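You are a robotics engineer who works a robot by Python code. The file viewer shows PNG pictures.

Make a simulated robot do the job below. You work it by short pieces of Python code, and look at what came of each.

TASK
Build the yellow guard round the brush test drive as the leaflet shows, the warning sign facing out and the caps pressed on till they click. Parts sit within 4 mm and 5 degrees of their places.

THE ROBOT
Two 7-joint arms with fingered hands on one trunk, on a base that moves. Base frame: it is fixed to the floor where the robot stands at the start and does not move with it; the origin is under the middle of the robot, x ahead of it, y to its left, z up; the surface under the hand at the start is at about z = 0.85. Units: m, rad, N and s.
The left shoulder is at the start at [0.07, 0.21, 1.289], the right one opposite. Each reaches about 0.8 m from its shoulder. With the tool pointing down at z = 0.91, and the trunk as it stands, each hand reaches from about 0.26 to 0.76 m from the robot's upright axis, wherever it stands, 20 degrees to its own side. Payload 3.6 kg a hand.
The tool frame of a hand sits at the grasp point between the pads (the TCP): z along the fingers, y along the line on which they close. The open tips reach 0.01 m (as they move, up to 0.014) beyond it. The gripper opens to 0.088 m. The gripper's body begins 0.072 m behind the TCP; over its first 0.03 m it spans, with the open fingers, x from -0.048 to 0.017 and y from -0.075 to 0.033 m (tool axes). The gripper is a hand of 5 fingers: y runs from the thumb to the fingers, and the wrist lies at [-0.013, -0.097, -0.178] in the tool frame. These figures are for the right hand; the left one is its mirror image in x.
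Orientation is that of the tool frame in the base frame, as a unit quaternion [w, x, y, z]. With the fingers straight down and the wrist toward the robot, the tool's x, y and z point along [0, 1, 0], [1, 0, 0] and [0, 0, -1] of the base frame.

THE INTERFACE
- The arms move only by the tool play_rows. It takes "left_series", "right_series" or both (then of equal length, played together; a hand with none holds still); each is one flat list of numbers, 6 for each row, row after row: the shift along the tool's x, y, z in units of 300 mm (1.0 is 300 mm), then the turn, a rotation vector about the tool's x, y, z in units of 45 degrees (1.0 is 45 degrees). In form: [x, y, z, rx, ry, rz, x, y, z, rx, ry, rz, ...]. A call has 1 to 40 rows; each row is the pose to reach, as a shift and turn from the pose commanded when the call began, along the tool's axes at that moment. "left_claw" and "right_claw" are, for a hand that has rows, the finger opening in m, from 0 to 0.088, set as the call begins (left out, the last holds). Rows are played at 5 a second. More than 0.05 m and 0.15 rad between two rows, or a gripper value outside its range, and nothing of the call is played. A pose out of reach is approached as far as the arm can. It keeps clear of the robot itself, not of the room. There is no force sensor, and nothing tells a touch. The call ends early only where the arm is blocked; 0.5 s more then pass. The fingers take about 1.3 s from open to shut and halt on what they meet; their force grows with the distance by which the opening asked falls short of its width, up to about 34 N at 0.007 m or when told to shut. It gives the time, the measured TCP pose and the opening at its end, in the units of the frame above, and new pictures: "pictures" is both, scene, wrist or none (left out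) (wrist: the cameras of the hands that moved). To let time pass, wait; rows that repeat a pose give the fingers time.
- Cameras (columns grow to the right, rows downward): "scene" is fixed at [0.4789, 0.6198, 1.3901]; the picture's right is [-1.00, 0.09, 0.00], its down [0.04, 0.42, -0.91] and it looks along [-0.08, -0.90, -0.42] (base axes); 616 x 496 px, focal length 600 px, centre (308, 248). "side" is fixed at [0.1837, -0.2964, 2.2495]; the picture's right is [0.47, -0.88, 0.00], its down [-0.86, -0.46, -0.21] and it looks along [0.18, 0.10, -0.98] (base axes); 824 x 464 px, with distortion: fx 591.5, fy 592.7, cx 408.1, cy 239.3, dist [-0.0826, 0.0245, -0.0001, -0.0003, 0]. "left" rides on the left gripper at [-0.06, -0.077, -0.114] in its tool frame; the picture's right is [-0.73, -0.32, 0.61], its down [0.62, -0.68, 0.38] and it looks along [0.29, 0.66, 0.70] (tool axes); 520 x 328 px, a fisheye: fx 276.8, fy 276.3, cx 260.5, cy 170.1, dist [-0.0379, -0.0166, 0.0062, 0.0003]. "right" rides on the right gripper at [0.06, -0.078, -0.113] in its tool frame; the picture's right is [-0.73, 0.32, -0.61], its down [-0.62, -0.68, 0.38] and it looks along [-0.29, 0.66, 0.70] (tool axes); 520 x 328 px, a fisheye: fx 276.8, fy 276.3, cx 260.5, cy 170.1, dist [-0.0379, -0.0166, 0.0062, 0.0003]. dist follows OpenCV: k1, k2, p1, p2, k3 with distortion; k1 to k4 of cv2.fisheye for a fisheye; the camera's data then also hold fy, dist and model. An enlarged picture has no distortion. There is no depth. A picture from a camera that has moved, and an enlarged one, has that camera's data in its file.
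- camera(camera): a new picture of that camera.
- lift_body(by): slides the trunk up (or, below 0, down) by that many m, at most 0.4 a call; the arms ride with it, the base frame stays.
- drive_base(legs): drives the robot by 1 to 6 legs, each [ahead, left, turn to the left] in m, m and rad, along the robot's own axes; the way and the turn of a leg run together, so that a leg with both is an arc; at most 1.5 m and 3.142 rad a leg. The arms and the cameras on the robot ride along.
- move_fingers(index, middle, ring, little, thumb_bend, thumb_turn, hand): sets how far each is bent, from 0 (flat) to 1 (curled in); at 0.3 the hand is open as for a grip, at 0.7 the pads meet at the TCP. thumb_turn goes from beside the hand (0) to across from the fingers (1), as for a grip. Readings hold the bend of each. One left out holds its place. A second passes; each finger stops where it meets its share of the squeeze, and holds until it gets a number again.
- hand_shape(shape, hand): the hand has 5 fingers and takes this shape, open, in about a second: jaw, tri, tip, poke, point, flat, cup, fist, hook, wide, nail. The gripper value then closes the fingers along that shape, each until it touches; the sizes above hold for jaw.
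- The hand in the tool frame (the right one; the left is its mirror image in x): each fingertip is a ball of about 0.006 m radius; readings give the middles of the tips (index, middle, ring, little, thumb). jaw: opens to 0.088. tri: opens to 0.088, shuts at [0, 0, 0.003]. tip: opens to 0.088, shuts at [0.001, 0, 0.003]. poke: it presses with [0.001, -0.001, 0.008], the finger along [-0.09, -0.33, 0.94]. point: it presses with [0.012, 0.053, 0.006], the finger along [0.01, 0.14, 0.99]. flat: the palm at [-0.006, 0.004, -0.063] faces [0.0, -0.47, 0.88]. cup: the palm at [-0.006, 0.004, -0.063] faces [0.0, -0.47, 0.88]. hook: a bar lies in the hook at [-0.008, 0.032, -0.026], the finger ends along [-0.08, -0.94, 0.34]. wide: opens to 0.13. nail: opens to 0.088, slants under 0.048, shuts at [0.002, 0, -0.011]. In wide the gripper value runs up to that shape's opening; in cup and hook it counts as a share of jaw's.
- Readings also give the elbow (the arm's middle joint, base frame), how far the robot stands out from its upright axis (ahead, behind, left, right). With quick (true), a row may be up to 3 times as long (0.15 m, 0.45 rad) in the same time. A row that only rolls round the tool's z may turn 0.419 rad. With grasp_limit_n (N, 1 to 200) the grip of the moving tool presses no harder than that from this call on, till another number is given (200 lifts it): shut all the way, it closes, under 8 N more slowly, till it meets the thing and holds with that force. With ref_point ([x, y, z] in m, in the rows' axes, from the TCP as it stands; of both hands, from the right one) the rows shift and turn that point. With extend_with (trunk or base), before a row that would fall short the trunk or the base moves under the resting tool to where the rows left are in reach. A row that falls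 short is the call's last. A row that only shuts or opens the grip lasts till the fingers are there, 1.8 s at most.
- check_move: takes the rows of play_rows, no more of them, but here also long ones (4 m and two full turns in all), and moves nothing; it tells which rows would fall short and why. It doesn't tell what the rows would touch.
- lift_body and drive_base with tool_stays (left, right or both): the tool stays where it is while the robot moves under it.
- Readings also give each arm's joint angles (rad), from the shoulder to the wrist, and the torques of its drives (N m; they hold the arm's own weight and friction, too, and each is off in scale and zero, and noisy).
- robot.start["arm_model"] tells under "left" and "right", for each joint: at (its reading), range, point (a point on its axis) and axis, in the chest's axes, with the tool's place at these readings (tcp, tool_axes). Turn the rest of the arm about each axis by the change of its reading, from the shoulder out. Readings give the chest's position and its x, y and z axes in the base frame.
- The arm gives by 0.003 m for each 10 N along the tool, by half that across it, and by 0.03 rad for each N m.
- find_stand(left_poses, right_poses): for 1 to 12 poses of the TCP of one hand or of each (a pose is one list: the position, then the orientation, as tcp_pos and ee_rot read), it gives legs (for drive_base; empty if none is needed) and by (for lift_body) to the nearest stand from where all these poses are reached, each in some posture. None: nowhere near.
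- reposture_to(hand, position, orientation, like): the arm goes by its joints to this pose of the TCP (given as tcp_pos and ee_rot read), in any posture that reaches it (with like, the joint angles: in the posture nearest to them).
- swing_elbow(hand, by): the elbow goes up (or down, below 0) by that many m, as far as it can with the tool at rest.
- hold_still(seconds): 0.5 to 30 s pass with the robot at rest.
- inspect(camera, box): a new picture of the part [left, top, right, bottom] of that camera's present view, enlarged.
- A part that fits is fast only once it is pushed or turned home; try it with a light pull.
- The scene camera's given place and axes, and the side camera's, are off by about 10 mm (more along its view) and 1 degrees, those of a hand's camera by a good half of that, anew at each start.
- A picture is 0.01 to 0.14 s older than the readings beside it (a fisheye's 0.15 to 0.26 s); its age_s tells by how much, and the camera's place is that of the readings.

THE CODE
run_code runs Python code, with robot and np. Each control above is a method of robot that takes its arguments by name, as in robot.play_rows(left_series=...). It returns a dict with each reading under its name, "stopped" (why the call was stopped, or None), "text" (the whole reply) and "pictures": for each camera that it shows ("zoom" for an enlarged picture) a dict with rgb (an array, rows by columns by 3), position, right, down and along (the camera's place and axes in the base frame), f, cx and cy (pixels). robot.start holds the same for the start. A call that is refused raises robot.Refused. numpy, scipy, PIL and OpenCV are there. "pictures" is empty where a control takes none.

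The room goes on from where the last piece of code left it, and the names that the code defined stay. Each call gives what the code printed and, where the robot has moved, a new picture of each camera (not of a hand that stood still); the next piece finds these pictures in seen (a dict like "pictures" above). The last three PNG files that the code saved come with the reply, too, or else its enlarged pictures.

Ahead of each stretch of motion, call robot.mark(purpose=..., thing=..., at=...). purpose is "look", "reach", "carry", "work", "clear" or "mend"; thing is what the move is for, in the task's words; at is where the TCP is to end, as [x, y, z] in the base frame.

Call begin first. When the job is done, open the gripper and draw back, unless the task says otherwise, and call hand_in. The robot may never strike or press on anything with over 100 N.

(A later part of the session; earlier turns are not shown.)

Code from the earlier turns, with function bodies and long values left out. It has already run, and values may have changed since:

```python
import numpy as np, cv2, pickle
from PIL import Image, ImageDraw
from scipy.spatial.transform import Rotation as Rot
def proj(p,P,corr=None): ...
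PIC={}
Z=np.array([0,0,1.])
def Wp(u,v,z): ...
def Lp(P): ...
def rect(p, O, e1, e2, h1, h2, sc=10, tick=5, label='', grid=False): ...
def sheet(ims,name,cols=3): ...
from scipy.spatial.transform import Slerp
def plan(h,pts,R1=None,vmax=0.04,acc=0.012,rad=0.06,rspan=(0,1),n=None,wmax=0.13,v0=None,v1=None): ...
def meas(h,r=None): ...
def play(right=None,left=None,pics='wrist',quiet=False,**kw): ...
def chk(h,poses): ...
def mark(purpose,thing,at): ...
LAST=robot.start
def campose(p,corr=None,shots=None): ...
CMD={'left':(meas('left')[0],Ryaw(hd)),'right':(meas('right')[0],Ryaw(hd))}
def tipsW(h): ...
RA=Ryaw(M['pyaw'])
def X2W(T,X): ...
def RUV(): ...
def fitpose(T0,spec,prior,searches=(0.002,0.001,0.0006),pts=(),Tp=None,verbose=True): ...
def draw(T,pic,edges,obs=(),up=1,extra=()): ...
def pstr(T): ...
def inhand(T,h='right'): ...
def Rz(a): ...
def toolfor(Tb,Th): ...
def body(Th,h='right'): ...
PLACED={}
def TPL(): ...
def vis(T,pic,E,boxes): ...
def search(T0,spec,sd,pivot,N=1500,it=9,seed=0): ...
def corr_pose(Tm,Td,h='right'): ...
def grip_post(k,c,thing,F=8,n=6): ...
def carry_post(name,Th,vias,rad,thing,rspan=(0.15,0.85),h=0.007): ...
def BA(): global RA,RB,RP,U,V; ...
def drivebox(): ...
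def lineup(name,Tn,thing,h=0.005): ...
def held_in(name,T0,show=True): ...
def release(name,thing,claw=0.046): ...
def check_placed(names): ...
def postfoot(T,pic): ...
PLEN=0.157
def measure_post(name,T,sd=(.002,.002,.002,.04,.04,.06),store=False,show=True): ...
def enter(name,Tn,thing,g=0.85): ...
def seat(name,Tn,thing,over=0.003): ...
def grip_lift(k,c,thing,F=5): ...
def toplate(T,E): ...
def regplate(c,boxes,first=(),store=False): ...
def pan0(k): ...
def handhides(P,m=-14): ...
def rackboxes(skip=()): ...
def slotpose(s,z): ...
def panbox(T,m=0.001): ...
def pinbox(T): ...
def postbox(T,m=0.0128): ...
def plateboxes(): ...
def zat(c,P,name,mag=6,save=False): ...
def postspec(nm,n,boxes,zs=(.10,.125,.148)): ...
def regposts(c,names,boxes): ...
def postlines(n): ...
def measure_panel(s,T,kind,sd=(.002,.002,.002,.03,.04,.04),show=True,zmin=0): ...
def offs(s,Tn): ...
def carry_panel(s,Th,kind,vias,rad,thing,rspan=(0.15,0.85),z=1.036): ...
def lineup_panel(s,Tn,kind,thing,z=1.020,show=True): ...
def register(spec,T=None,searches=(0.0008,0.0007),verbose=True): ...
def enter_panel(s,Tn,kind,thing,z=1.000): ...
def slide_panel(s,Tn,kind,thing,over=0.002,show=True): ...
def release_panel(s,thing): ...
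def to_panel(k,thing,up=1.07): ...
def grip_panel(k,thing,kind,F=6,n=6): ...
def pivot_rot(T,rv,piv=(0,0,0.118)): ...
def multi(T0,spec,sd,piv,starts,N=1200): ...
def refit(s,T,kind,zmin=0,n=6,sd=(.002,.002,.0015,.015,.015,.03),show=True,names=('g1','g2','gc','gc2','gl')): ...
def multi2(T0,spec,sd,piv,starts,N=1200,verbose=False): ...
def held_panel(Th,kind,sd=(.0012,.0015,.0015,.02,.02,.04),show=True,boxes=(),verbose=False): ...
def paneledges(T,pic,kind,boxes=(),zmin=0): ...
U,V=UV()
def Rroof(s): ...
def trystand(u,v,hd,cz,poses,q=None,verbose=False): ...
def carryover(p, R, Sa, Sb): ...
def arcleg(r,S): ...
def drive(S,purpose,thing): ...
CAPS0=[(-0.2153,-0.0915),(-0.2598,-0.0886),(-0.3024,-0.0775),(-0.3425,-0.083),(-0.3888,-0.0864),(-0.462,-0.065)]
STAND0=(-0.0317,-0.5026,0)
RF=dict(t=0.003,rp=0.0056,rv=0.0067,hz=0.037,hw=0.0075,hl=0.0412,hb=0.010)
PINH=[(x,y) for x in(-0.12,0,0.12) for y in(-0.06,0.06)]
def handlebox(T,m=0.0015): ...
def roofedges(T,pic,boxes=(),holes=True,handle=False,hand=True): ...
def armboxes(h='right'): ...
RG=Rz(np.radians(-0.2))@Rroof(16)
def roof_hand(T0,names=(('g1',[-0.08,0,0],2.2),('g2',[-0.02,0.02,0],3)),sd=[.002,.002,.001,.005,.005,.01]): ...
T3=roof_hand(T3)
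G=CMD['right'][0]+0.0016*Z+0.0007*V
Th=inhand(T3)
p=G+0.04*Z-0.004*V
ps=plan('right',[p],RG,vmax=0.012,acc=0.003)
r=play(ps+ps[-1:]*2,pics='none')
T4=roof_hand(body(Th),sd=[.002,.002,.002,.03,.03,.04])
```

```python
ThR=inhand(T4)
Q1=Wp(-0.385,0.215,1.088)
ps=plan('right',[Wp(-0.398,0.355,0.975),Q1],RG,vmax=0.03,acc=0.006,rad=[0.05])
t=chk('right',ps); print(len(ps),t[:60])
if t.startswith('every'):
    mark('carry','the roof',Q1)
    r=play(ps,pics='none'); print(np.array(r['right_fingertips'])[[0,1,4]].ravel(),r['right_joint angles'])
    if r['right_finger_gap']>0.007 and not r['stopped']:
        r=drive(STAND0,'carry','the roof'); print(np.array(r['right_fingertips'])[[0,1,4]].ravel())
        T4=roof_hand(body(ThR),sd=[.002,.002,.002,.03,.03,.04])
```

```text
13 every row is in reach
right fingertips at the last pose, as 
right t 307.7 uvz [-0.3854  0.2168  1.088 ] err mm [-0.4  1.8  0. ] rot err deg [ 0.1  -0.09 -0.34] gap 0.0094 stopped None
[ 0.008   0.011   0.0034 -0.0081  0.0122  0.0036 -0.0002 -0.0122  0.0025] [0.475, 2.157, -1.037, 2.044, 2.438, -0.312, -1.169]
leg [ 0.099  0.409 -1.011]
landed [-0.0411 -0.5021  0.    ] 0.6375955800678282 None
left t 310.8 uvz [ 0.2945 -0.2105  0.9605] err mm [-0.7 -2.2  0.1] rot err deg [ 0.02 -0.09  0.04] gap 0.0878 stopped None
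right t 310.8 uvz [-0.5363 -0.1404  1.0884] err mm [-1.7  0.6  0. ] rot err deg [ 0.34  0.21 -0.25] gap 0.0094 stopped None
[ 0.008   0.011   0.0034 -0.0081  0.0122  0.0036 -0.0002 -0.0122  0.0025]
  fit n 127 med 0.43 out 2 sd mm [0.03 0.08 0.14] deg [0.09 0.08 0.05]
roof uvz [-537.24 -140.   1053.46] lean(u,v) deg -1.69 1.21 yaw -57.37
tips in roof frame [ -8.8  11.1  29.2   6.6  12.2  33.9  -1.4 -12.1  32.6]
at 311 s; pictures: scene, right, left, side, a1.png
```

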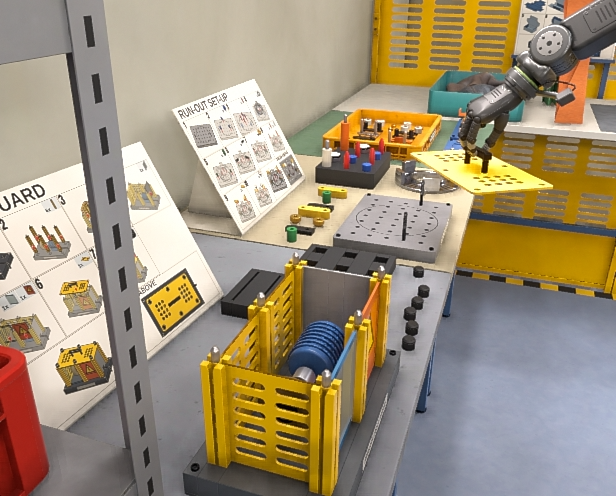

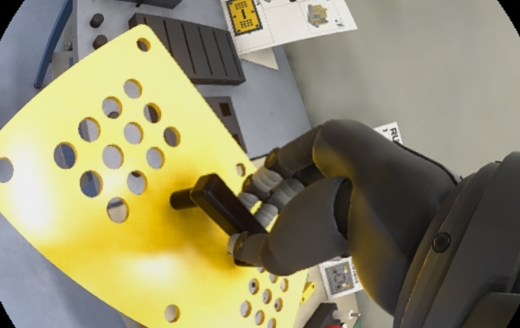

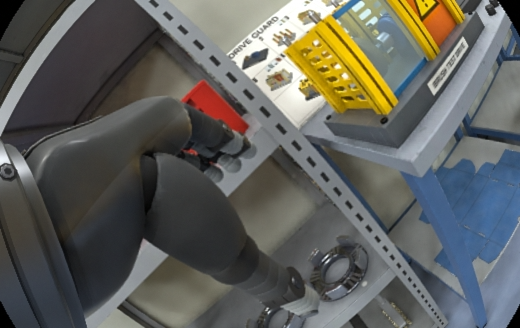

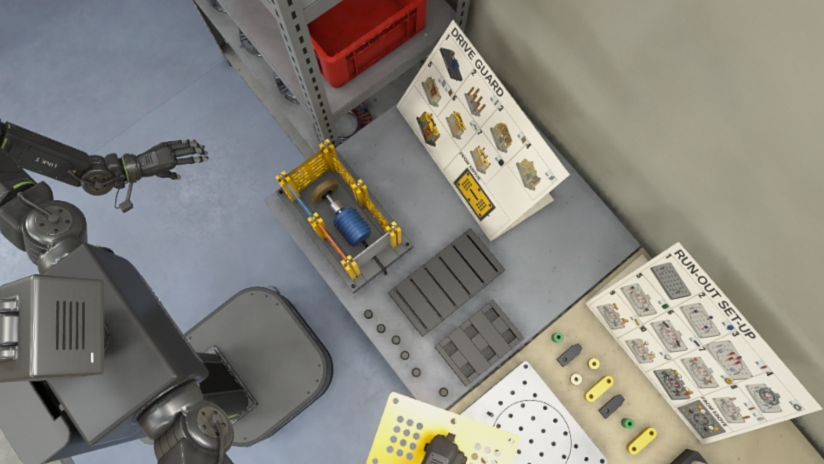

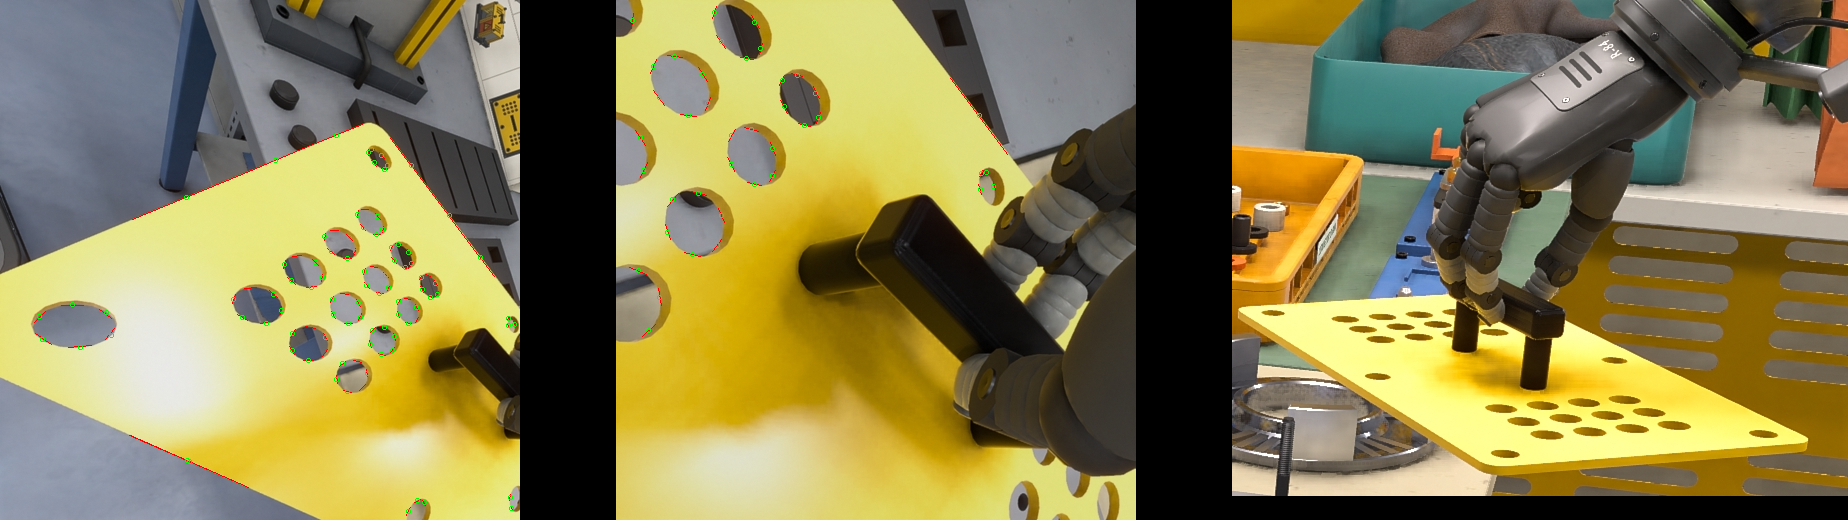

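```python
ThR=inhand(T4)
def roofpose(z): return (Wp(0.0001,-0.0001,z),Rz(-np.pi/2)@RUV())
pt,Rt=toolfor(roofpose(1.046),ThR); dz=pt[2]-1.046
ps=plan('right',[Wp(-0.31,0.02,1.062+dz),pt+0.016*Z,pt],Rt,vmax=0.034,acc=0.007,rad=[0.15,0.04],rspan=(0.05,0.85),v1=0.005)
t=chk('right',ps+[(pt-0.028*Z,Rt)]); print(len(ps),t[:200])
src='''
def measure_roof(T,sd=(.002,.002,.002,.025,.015,.025),show=True,use=('gc','gc2','gs','gs2','gl')):
    zat('scene',X2W(T,[-0.07,0,0]),'gc',3.2); zat('scene',X2W(T,[0.075,0,0]),'gc2',4.2); zat('side',X2W(T,[-0.07,0,0]),'gs',5.5); zat('side',X2W(T,[0.07,0,0]),'gs2',5.5)
    zat('left',X2W(T,[0,-0.03,0]),'gl',2.8); zat('right',X2W(T,[-0.09,0,0]),'g1',2.4)
    bx=plateboxes(); f=lambda T,n:roofedges(T,n,bx)
    regposts('left',list(PLACED),bx+[(T,[-0.137,-0.077,-0.006],[0.137,0.077,0.002])])
    spec=[(n,f) for n in use]
    Ts=search(T,spec,sd,[0,0,0.03],N=1500)
    Tn,obs=fitpose(Ts,spec,[.003,.003,.003,.03,.03,.05],(0.001,0.0007)); print(pstr(Tn))
    for n in PLACED:
        P=X2W(PLACED[n],[0,0,PLEN]); h=min(PINH,key=lambda h:np.linalg.norm(X2W(Tn,[h[0],h[1],0])[:2]-P[:2]))
        print('  ',n,np.round((Lp(X2W(Tn,[h[0],h[1],-RF['t']]))-Lp(P))*1e3,1),end='')
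    print()
    if show: sheet([draw(Tn,n,f(Tn,n),obs) for n in('gc','gc2','gl','gs','gs2','g1')],'a1')
    return Tn
'''
open('/workdir/roof2.py','w').write(src); exec(src)
RF['t']=0.0035
if t.startswith('every'):
    mark('carry','the roof',pt)
    r=play(ps+ps[-1:]*3,pics='none'); print(np.array(r['right_fingertips'])[[0,1,4]].ravel(),r['right_joint angles'])
    Tn=measure_roof(body(ThR))
```

```text
23 every row is in reach
right fingertips at the last pose, as now bent (base frame): [[0.438, 0.007, 1.047], [0.432, -0.008, 1.051], [0.421, 0.003, 1.112], [0.416, -0.004, 1.118], [0.414, 0.009, 1.05]]
right t 318.7 uvz [0.0021 0.0039 1.0799] err mm [-0.3  3.9 -1. ] rot err deg [ 0.36  0.07 -0.29] gap 0.01 stopped None
[ 0.006   0.012   0.0032 -0.0065  0.0105  0.0041 -0.0002 -0.0122  0.0025] [1.962, -0.016, -2.084, 1.665, 1.288, -1.363, 1.646]
  reg left 60 of 64 mm [-0.9  1.1 -1. ] deg [-0.05 -0.04 -0.04] med 0.36
  fit n 287 med 0.74 out 4 sd mm [0.03 0.02 0.04] deg [0.03 0.03 0.02]
uvz [  -0.33    2.86 1045.23] lean(u,v) deg -2.02 0.56 yaw -91.53
   FR [ 1.1 -0.6 23.2]   BR [-1.8 -0.1 21.9]   BM [-2.   2.7 26.1]   BL [-1.9  6.2 30.3]   FM [ 1.4  3.  27.4]   FL [ 1.5  6.2 31.6]
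at 319 s; pictures: scene, right, side
```

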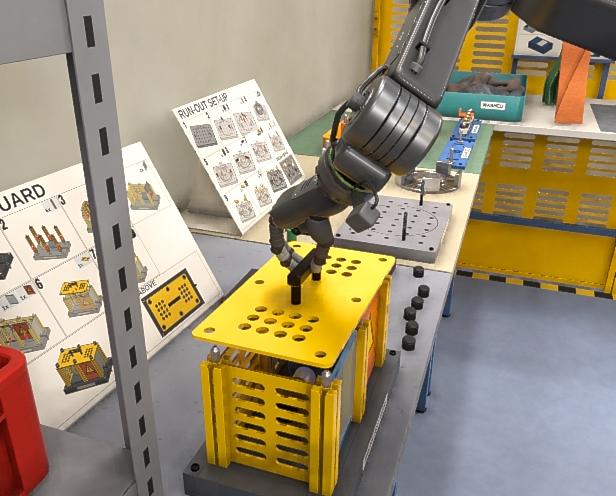

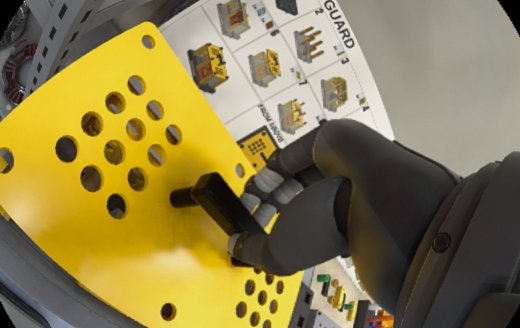

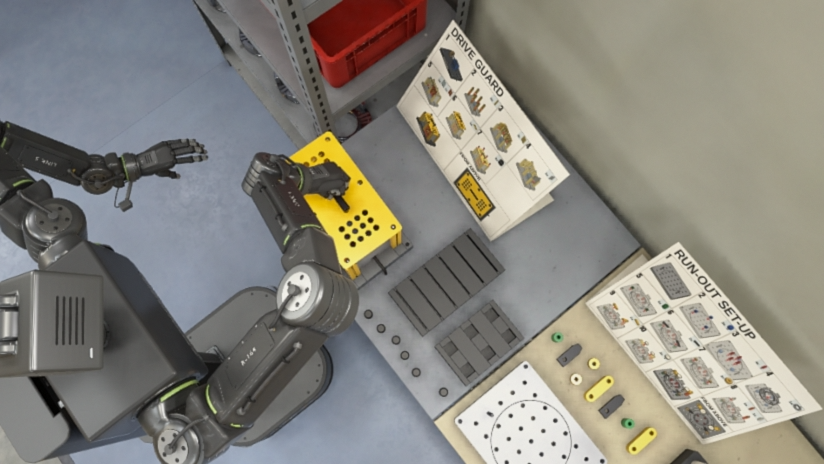

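View /workdir/runs/start0/a1.png

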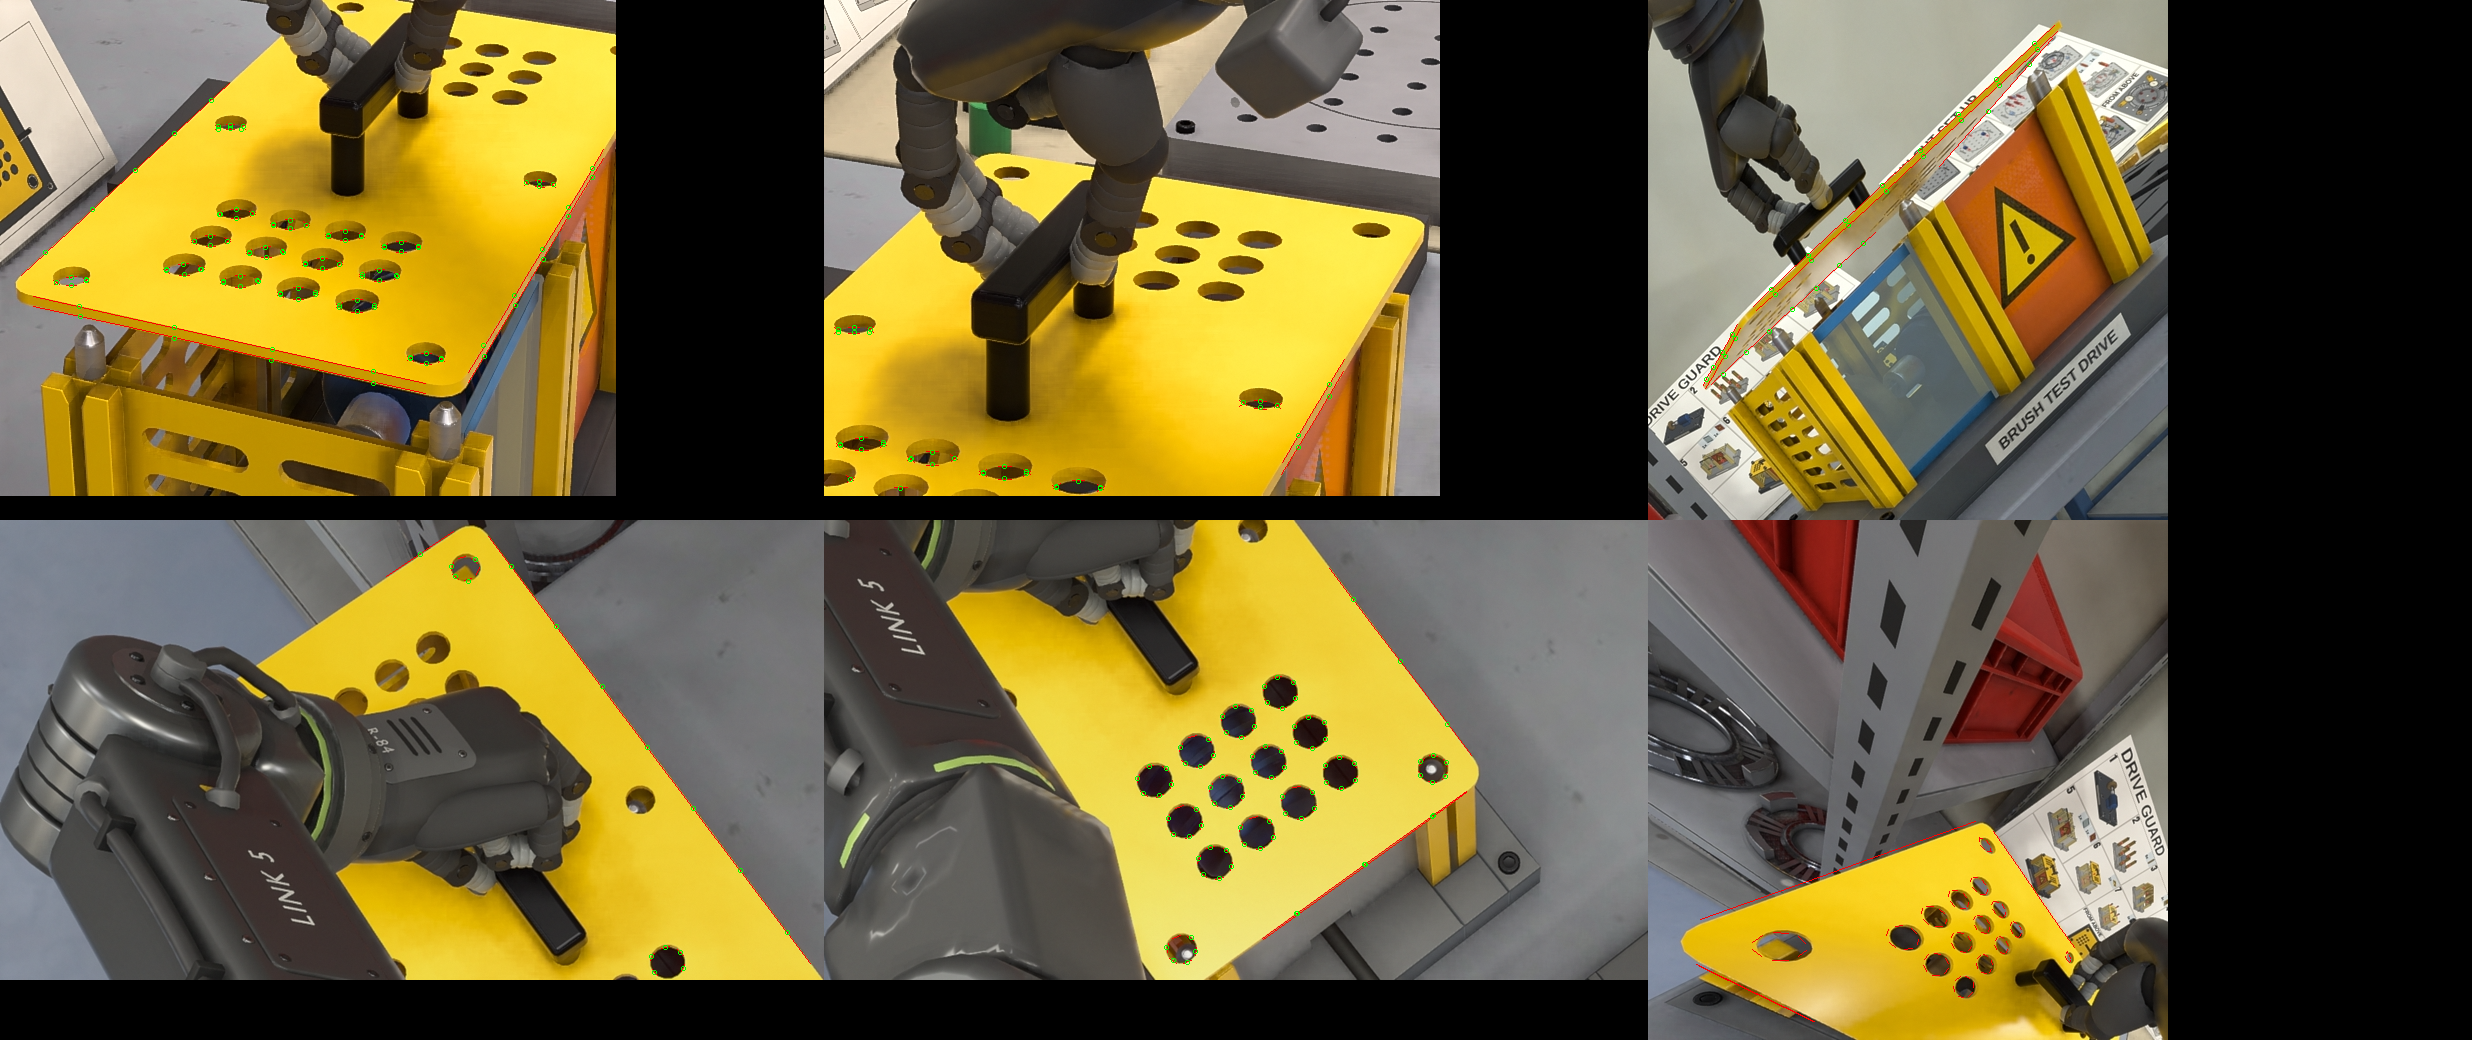

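```python
_sheet=sheet
def sheet(ims,name,cols=3):
    ims=[i if i.size[0]<=640 else i.resize((640,int(i.size[1]*640/i.size[0])),Image.LANCZOS) for i in ims] if cols==3 and len(ims)>2 else ims
    _sheet(ims,name,cols)
def lineup_roof(Tn,z):
    Td=roofpose(z); p,R=corr_pose(Tn,Td); dz=Tn[0][2]-z; p0,R0_=CMD['right']
    Rh=Slerp([0,1],Rot.from_matrix([R0_,R]))
    ps=[(p0+f*(p+dz*Z-p0)-g*dz*Z,Rh(f).as_matrix()) for f,g in((0.3,0.05),(0.7,0.25),(1,0.6),(1,1))]
    t=chk('right',ps+[(p-0.021*Z,R)])
    if not t.startswith('every'): print(t); return Tn
    mark('carry','the roof',p)
    r=play(ps+ps[-1:]*3,pics='none'); print(np.array(r['right_fingertips'])[[0,1,4]].ravel(),r['right_joint angles'])
    return measure_roof(Td,(.0015,.0015,.0015,.015,.01,.015))
Tn=lineup_roof(Tn,1.0385)
```

```text
right t 320.2 uvz [ 0.0029 -0.0016  1.0739] err mm [-1.   1.9 -0.1] rot err deg [ 0.54  0.1  -0.24] gap 0.01 stopped None
[ 0.006   0.012   0.0032 -0.0065  0.0105  0.0041 -0.0002 -0.0122  0.0025] [1.927, -0.028, -2.073, 1.67, 1.243, -1.4, 1.635]
  reg left 60 of 64 mm [-0.9  0.9 -0.9] deg [-0.04 -0.04 -0.03] med 0.38
  fit n 278 med 0.66 out 4 sd mm [0.03 0.02 0.04] deg [0.03 0.03 0.02]
uvz [   0.76   -1.32 1038.68] lean(u,v) deg -0.56 0.21 yaw -89.85
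   FR [ 0.2 -1.2 19.2]   BR [ 0.9 -0.7 18.8]   BM [ 0.8 -1.4 20. ]   BL [ 1.  -1.4 21.1]   FM [ 0.6 -1.1 20.4]   FL [ 0.8 -1.4 21.6]
at 320 s; pictures: scene, right, side, a1.png
```

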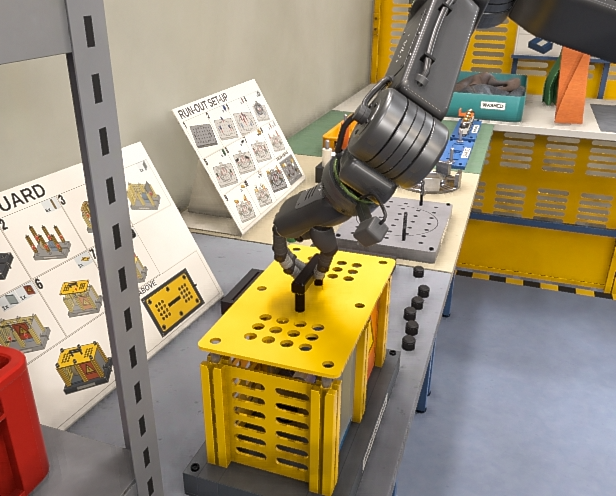

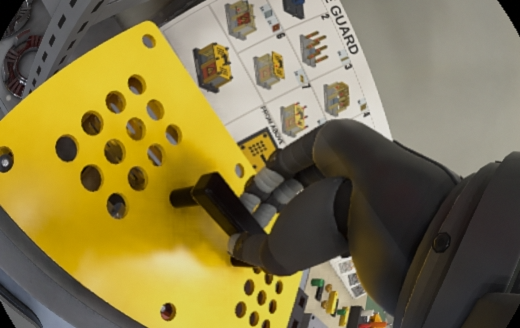

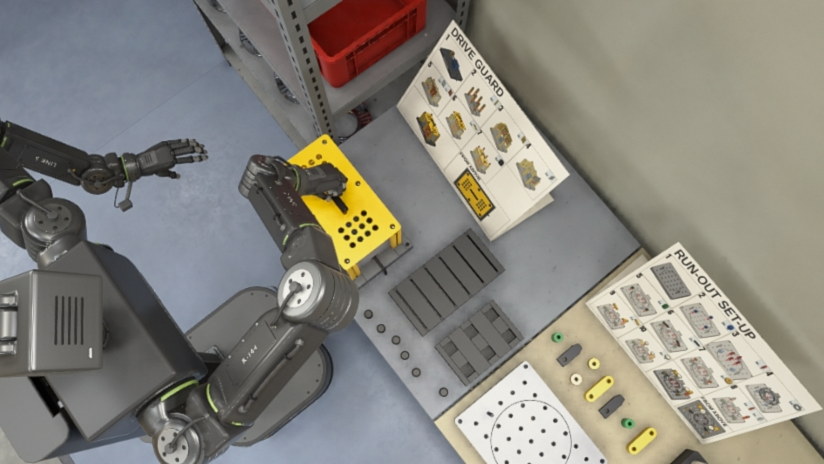

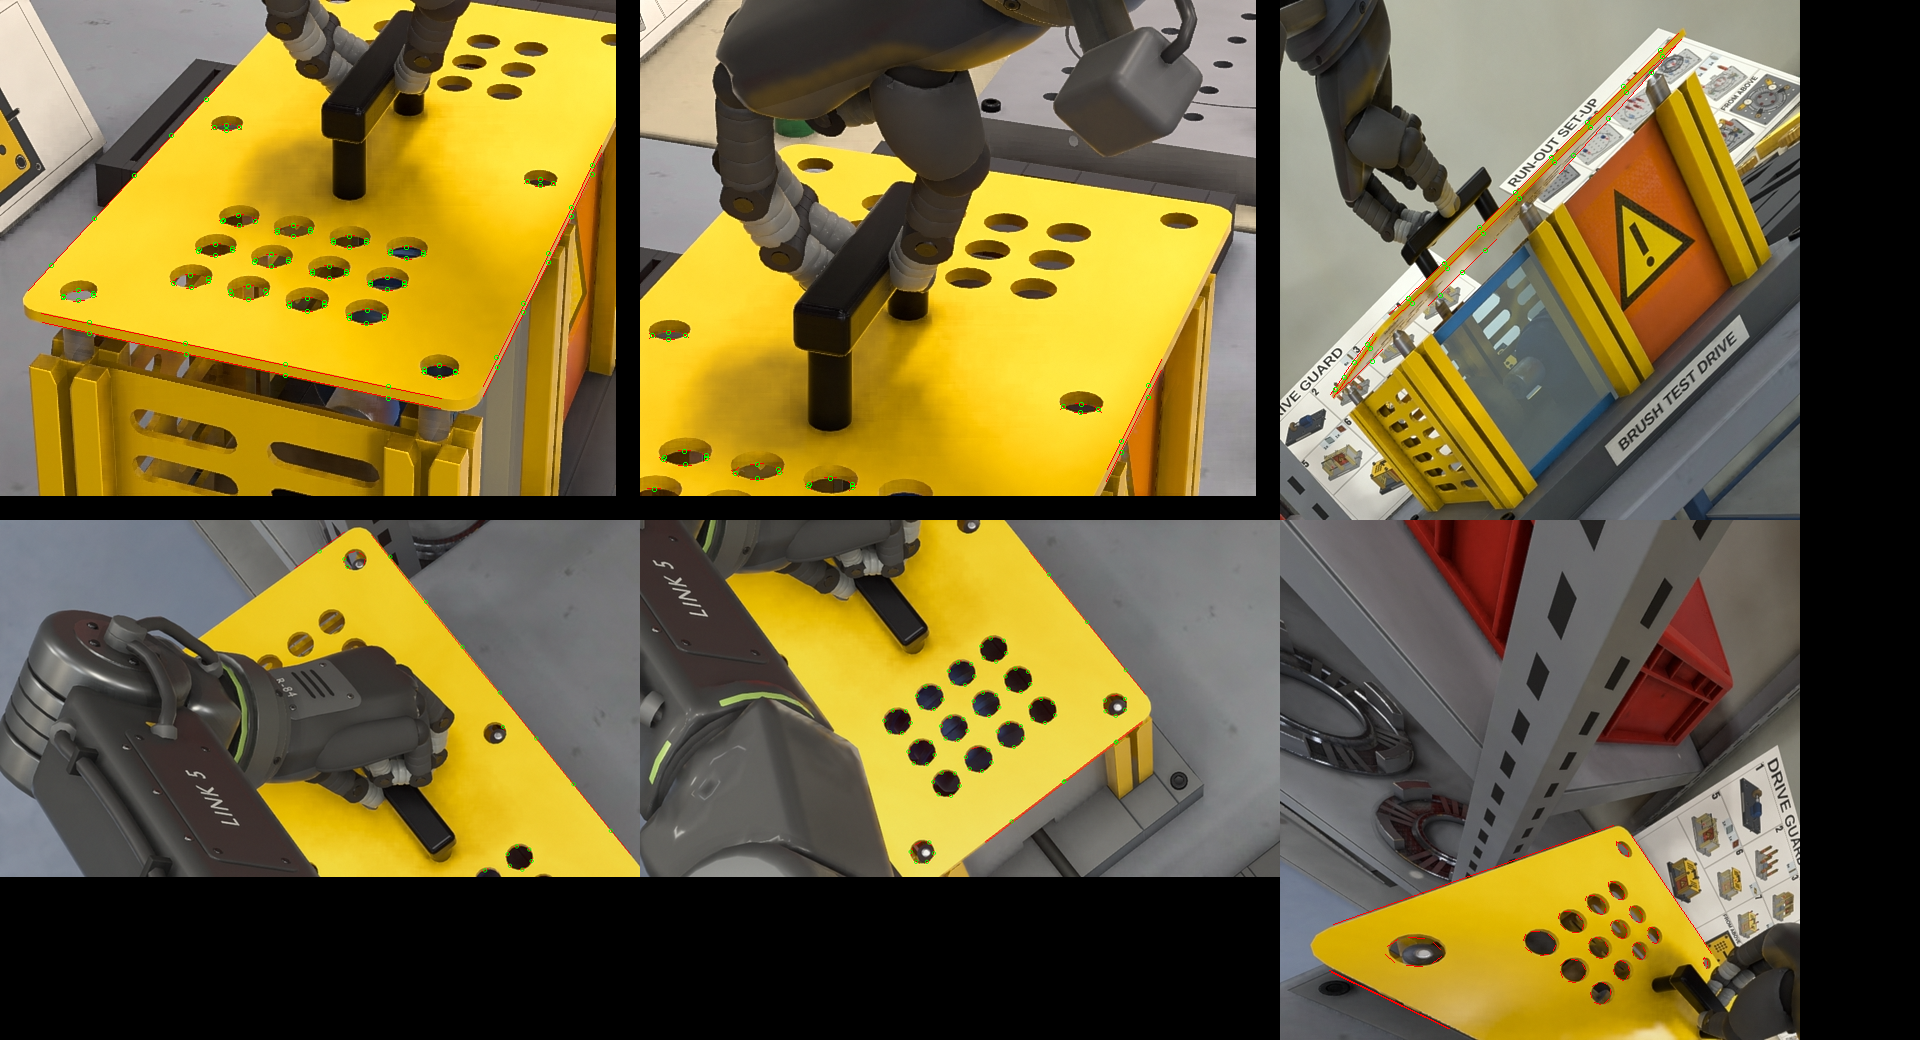

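```python
p0,R=CMD['right']; d=-0.0007*U+0.0012*V
ps=[(p0+d*min(1,f*5)-f*0.0203*Z,R) for f in(0.08,0.2,0.35,0.5,0.65,0.8,0.92,1)]
t=chk('right',ps); print(t[:60])
if t.startswith('every'):
    mark('work','the roof',ps[-1][0])
    r=play(ps+ps[-1:]*2,pics='none'); print(np.array(r['right_fingertips'])[[0,1,4]].ravel(),r['right_joint angles'],r['right_joint torques'])
    Tn=measure_roof(roofpose(1.0187),(.001,.001,.002,.012,.012,.008))
```

```text
every row is in reach
right fingertips at the last pose, as 
right t 322.3 uvz [0.0029 0.0009 1.0551] err mm [-0.4  3.1  1.4] rot err deg [ 0.54  0.1  -0.24] gap 0.0095 stopped None
[ 0.008   0.0118  0.0026 -0.0065  0.0105  0.0041 -0.0002 -0.0122  0.0025] [1.868, -0.026, -2.077, 1.66, 1.187, -1.408, 1.649] [12.37, 2.01, 8.5, -3.39, -0.59, -0.65, -0.02]
  reg left 40 of 44 mm [-0.5  1.3 -0.7] deg [-0.07 -0.04  0.03] med 0.29
  fit n 235 med 0.66 out 7 sd mm [0.04 0.03 0.06] deg [0.04 0.05 0.02]
uvz [  -0.4    -0.02 1018.97] lean(u,v) deg -0.21 0.02 yaw -89.27
   FR [-1.5  1.3  0. ]   BR [0.3 1.8 0. ]   BM [ 0.2 -0.1  0.4]   BL [ 0.4 -1.4  0.9]   FM [-1.2  0.2  0.5]   FL [-1.  -1.3  0.9]
at 322 s; pictures: scene, right, side, a1.png
```

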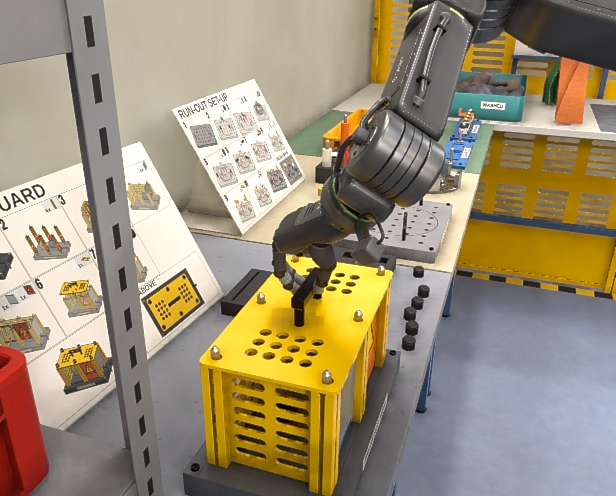

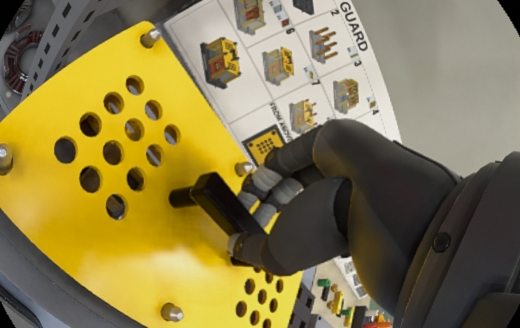

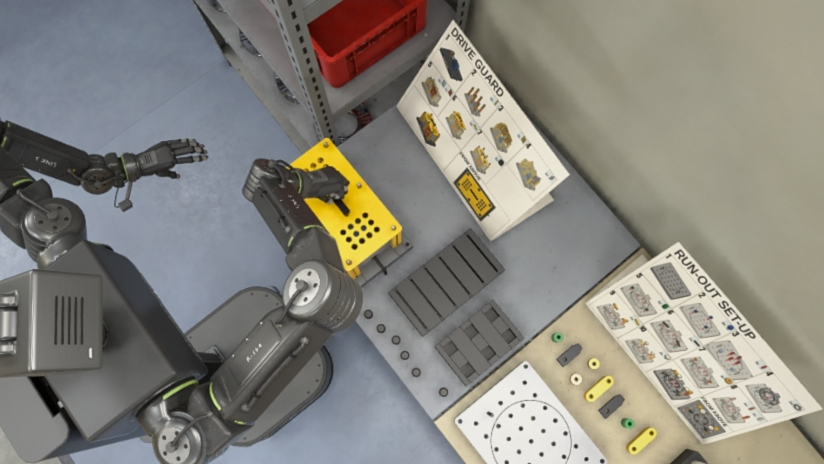

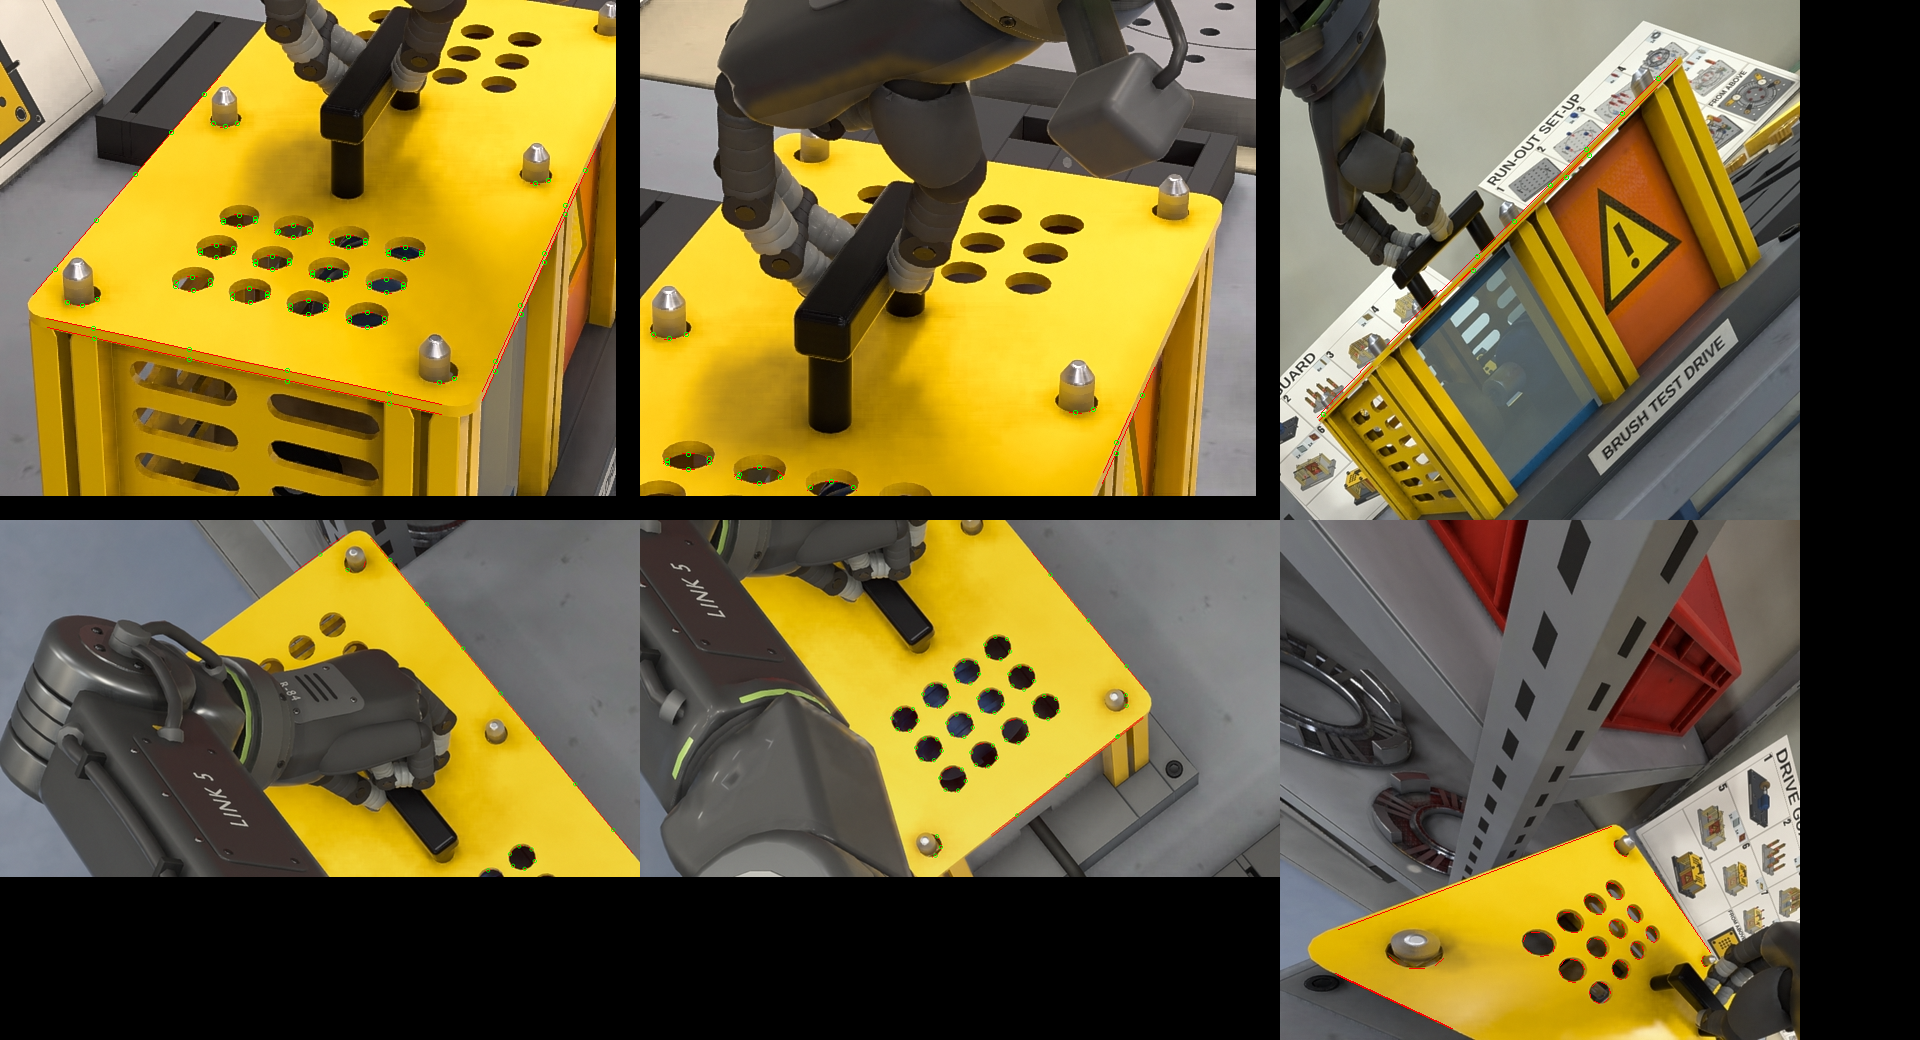

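```python
zat('scene',Wp(-0.25,-0.09,0.862),'c_caps',6); zat('left',Wp(-0.215,-0.09,0.862),'l_caps',6)
P=Wp(*CAPS0[0],0.861)
ims=[]
for n in('c_caps','l_caps','r_capsB'):
    c=campose(PIC[n])[1]; d=c-P; d[2]=0; d/=np.linalg.norm(d); e=np.cross(Z,d)
    ims.append(rect(n,P,e,Z,20,20,sc=14,label=n+' axis plane z=0.861')); 
    ims.append(rect(n,P+0.010*d,e,Z,20,20,sc=14,label=n+' front'))
ims=ims[0::2]+ims[1::2]
_sheet(ims,'a1',3)
zat('side',Wp(-0.27,-0.09,0.868),'s_caps1',6)
_sheet([rect('s_caps1',Wp(-0.27,-0.09,0.869),-U,V,85,28,sc=6),rect('s_caps3',Wp(-0.462,-0.065,0.869),-U,V,28,28,sc=6)],'a2',2)
```

```text
at 322 s; pictures: a1.png
```

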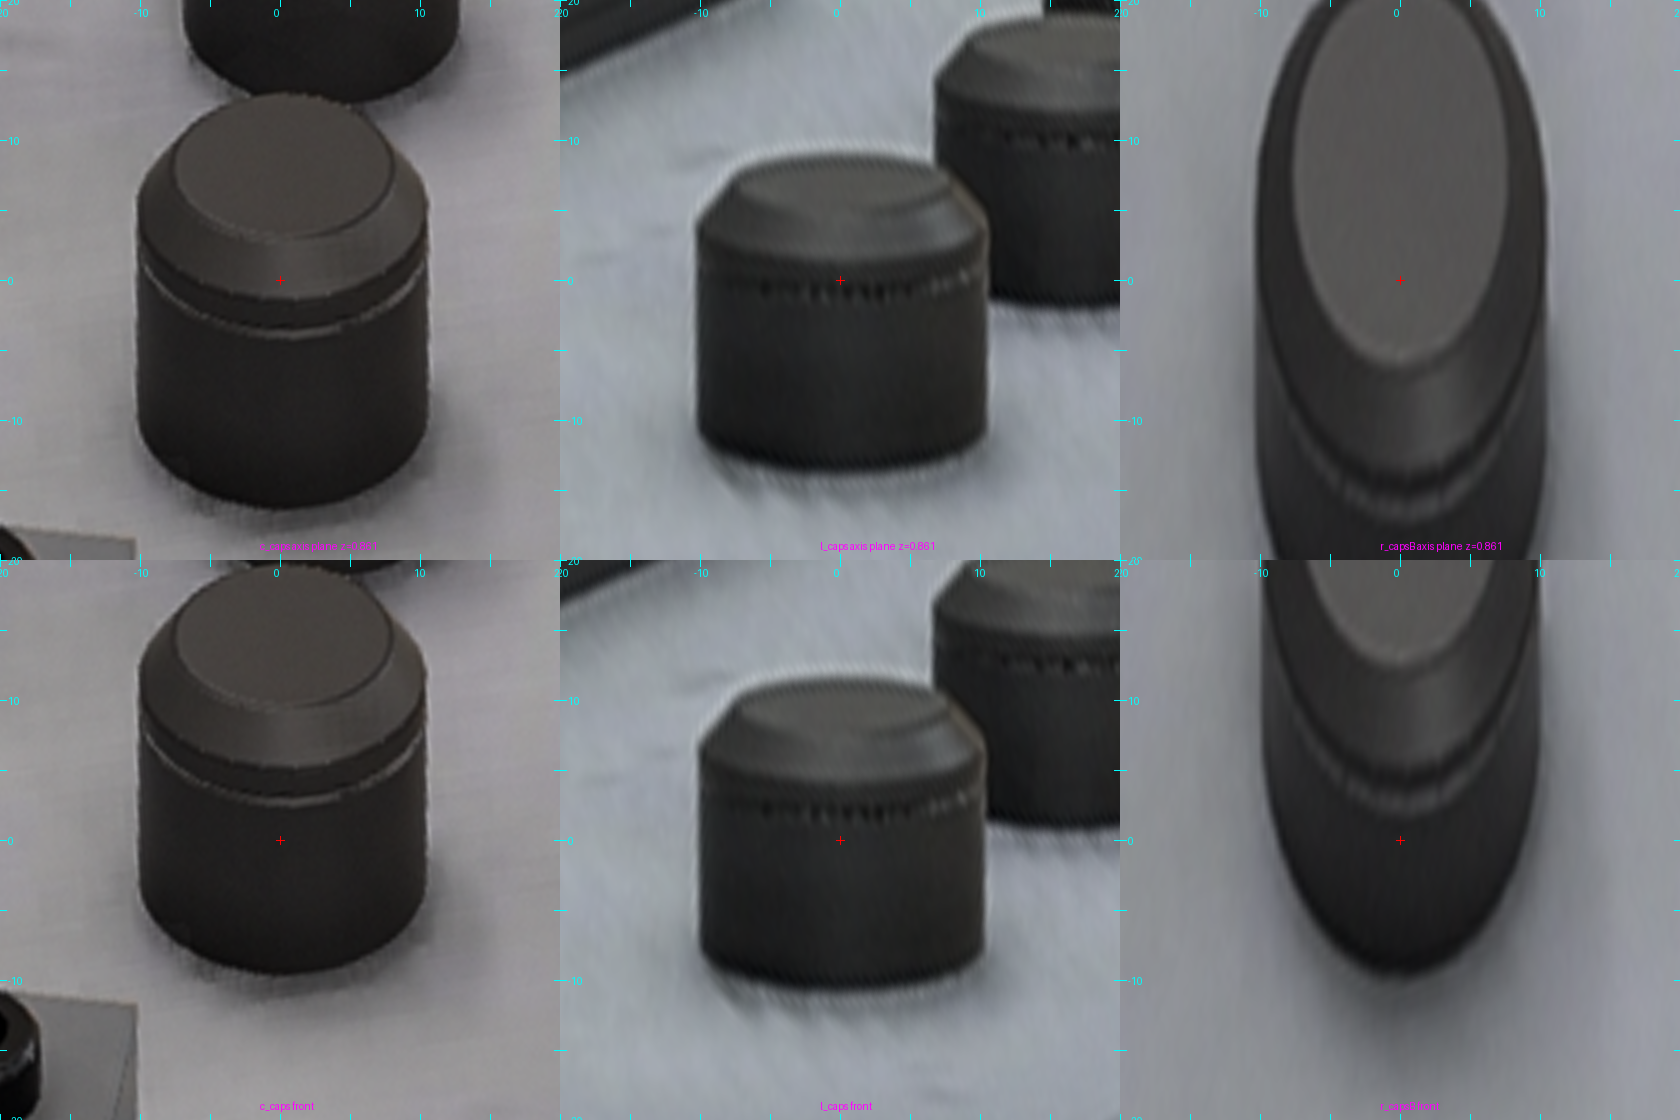

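```python
src='''
CP=dict(R=0.0104,h1=0.0147,r2=0.0078,h2=0.0177); TZ=0.8516
RC=Rz(np.radians(45))@RA
def fingerballs(h='right'):
    p,R=meas(h); t=np.array(LAST[h+'_fingertips']); B=[]
    for i,s in((0,1),(1,1),(4,-1)):
        for d,r in((0,.0068),(0.007,.0075),(0.014,.0085),(0.022,.0085),(0.03,.009),(0.038,.011),(0.048,.014)):
            o=np.array([0,s*(0.6 if s>0 else 0.4)*min(d,0.016)+s*0.3*max(0,d-0.016),-0.87*d]); B.append((p+R@(t[i]+o),r))
    return B
def ballhides(c,P,B):
    d=P-c; L=np.linalg.norm(d); d=d/L
    for C,r in B:
        s=(C-c)@d
        if s<L+0.002 and np.linalg.norm(C-c-s*d)<r: return True
    return False
def capedges(T,pic,boxes=(),hand=True):
    p=PIC[pic]; cw=campose(p)[1]; c=T[1].T@(cw-T[0]); a0=np.arctan2(c[1],c[0]); el=np.arctan2(c[2]-0.01,np.hypot(c[0],c[1])); E=[]; o=dict(parts=1); R=CP['R']
    def chord(a,r,z,w=0.0018):
        n=np.array([np.cos(a),np.sin(a),0]); tg=np.array([-n[1],n[0],0]); C=n*(r-0.00005)+[0,0,z]; return (C-tg*w,C+tg*w,o)
    da=np.arccos(min(1,R/np.hypot(c[0],c[1])))
    if el<1.15:
        for s in(-1,1):
            n=np.array([np.cos(a0+s*da),np.sin(a0+s*da),0])*R
            for z0,z1 in((0.001,0.005),(0.005,0.009),(0.009,0.014)): E.append((n+[0,0,z0],n+[0,0,z1],o))
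    for d in np.radians([-66,-44,-22,0,22,44,66]):
        E.append(chord(a0+d,R,0))
        if el>0.3: E.append(chord(a0+d,R,CP['h1'])); E.append(chord(a0+d,CP['r2'],CP['h2'],0.0014))
        if el>-0.02: E.append(chord(a0+np.pi+d,CP['r2'],CP['h2'],0.0014))
        if el>1.0: E.append(chord(a0+np.pi+d,R,CP['h1']))
    if hand:
        B=fingerballs(); E=[e for e in E if not any(ballhides(cw,X2W(T,X),B) for X in(e[0],e[1]))]
        if p['cam']!='right': boxes=list(boxes)+[b for i,b in enumerate(armboxes()) if i!=1]
    H,W_=p['rgb'].shape[:2]
    E=[e for e in E if all(4<u<W_-4 and 4<v<H-4 for u,v in proj(p,X2W(T,[e[0],e[1]])))]
    return vis(T,pic,E,boxes)
def roofboxes(): return [(TROOF,[-0.135,-0.075,-0.0035],[0.135,0.075,-0.0003]),handlebox(TROOF)]
def crop(im,pic,P,half=0.024,out=400):
    p=PIC[pic]; u,v=proj(p,P); w=half*p['f']/np.linalg.norm(P-campose(p)[1]); k=im.size[0]/p['rgb'].shape[1]
    return im.crop([int(k*(u-w)),int(k*(v-w)),int(k*(u+w)),int(k*(v+w))]).resize((out,out),Image.LANCZOS)
def capview(T,n,E,obs,ex=(),half=0.024,out=440):
    p=PIC[n]; P=X2W(T,[0,0,0.005]); up=max(1,out/(2*half*p['f']/np.linalg.norm(P-campose(p)[1])))
    return crop(draw(T,n,E,obs,up,ex),n,P,half,out)
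def cap_on_table(k,show=True):
    T0=(Wp(*CAPS0[k],TZ),RUV()); P=T0[0]+0.009*Z
    zat('right',P,'g1',6); zat('scene',P,'gc',6); zat('side',P,'gs',6)
    f=lambda T,n:capedges(T,n); spec=[('g1',f)]
    Ts=search(T0,spec,[.0015,.0015,.0004,.001,.001,.001],[0,0,0.01],N=600)
    T,obs=fitpose(Ts,spec,[.003,.003,.0005,.002,.002,.002],(0.0009,0.0006),Tp=T0); print('cap by hand camera',pstr(T))
    print('tips in cap frame (u,v,z)',np.round(np.array([Lp(t)-Lp(T[0]) for t in tipsW('right')])[[0,1,4]]*1e3,1).ravel())
    if show: _sheet([capview(T,'g1',f(T,'g1'),obs,half=0.03)]+[capview(T0,n,capedges(T0,n,hand=False),(),half=0.03) for n in('gc','gs')],'a1',3)
    return T
def to_cap(k,thing,first=False):
    G=Wp(*CAPS0[k],TZ+0.0115); H=G+0.022*Z; p0=CMD['right'][0]
    a=p0.copy(); a[2]=1.088; b=H.copy(); b[2]=1.075 if k==0 else 1.05
    ps=plan('right',[a,b,H],RC,vmax=0.042,rad=[0.022,0.05 if k==0 else 0.05+0.02*k],rspan=(0.12,0.7),v1=0.007)
    t=chk('right',ps+[(G,RC)])
    if not t.startswith('every'): print(t); return
    mark('reach',thing,H)
    r=play(ps+ps[-1:]*2,pics='none'); print(len(ps),r['right_joint angles'])
    return cap_on_table(k)
'''
open('/workdir/cap.py','w').write(src); exec(src)
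p,R=CMD['right']; p=p+0.001*Z; mark('clear','the roof',p)
r=play([(p,R)]*3,pics='none',right_claw=0.032)
Tc=to_cap(0,'the first cap')
TROOF=roofpose(1.0187)
zat('side',Wp(0,0,1.02),'s_guard',4.2); zat('left',Wp(0,-0.03,1.0),'l_guard',2.8)
_sheet([Image.fromarray(PIC[n]['rgb']) for n in('s_guard','l_guard')],'a2',2)
```

```text
right t 324.2 uvz [0.0036 0.0004 1.0548] err mm [0.3 2.7 0.1] rot err deg [ 0.54  0.1  -0.24] gap 0.0339 stopped None
right t 328.6 uvz [-0.2158 -0.0901  0.8862] err mm [-0.5  1.4  1.1] rot err deg [ 0.2   0.15 -0.22] gap 0.0339 stopped None
16 [1.325, 1.077, -2.077, 2.046, 0.548, -0.45, 0.791]
  fit n 25 med 1.22 out 4 sd mm [0.17 0.05 0.28] deg [0.11 0.11 0.11]
cap by hand camera uvz [-215.78  -90.25  851.97] lean(u,v) deg 0.04 0.02 yaw -0.00
tips in cap frame (u,v,z) [ 20.4  10.8  31.6   9.9  20.9  30.9 -16.1 -16.5  32.1]
at 329 s; pictures: scene, right, side, a1.png, a2.png
```

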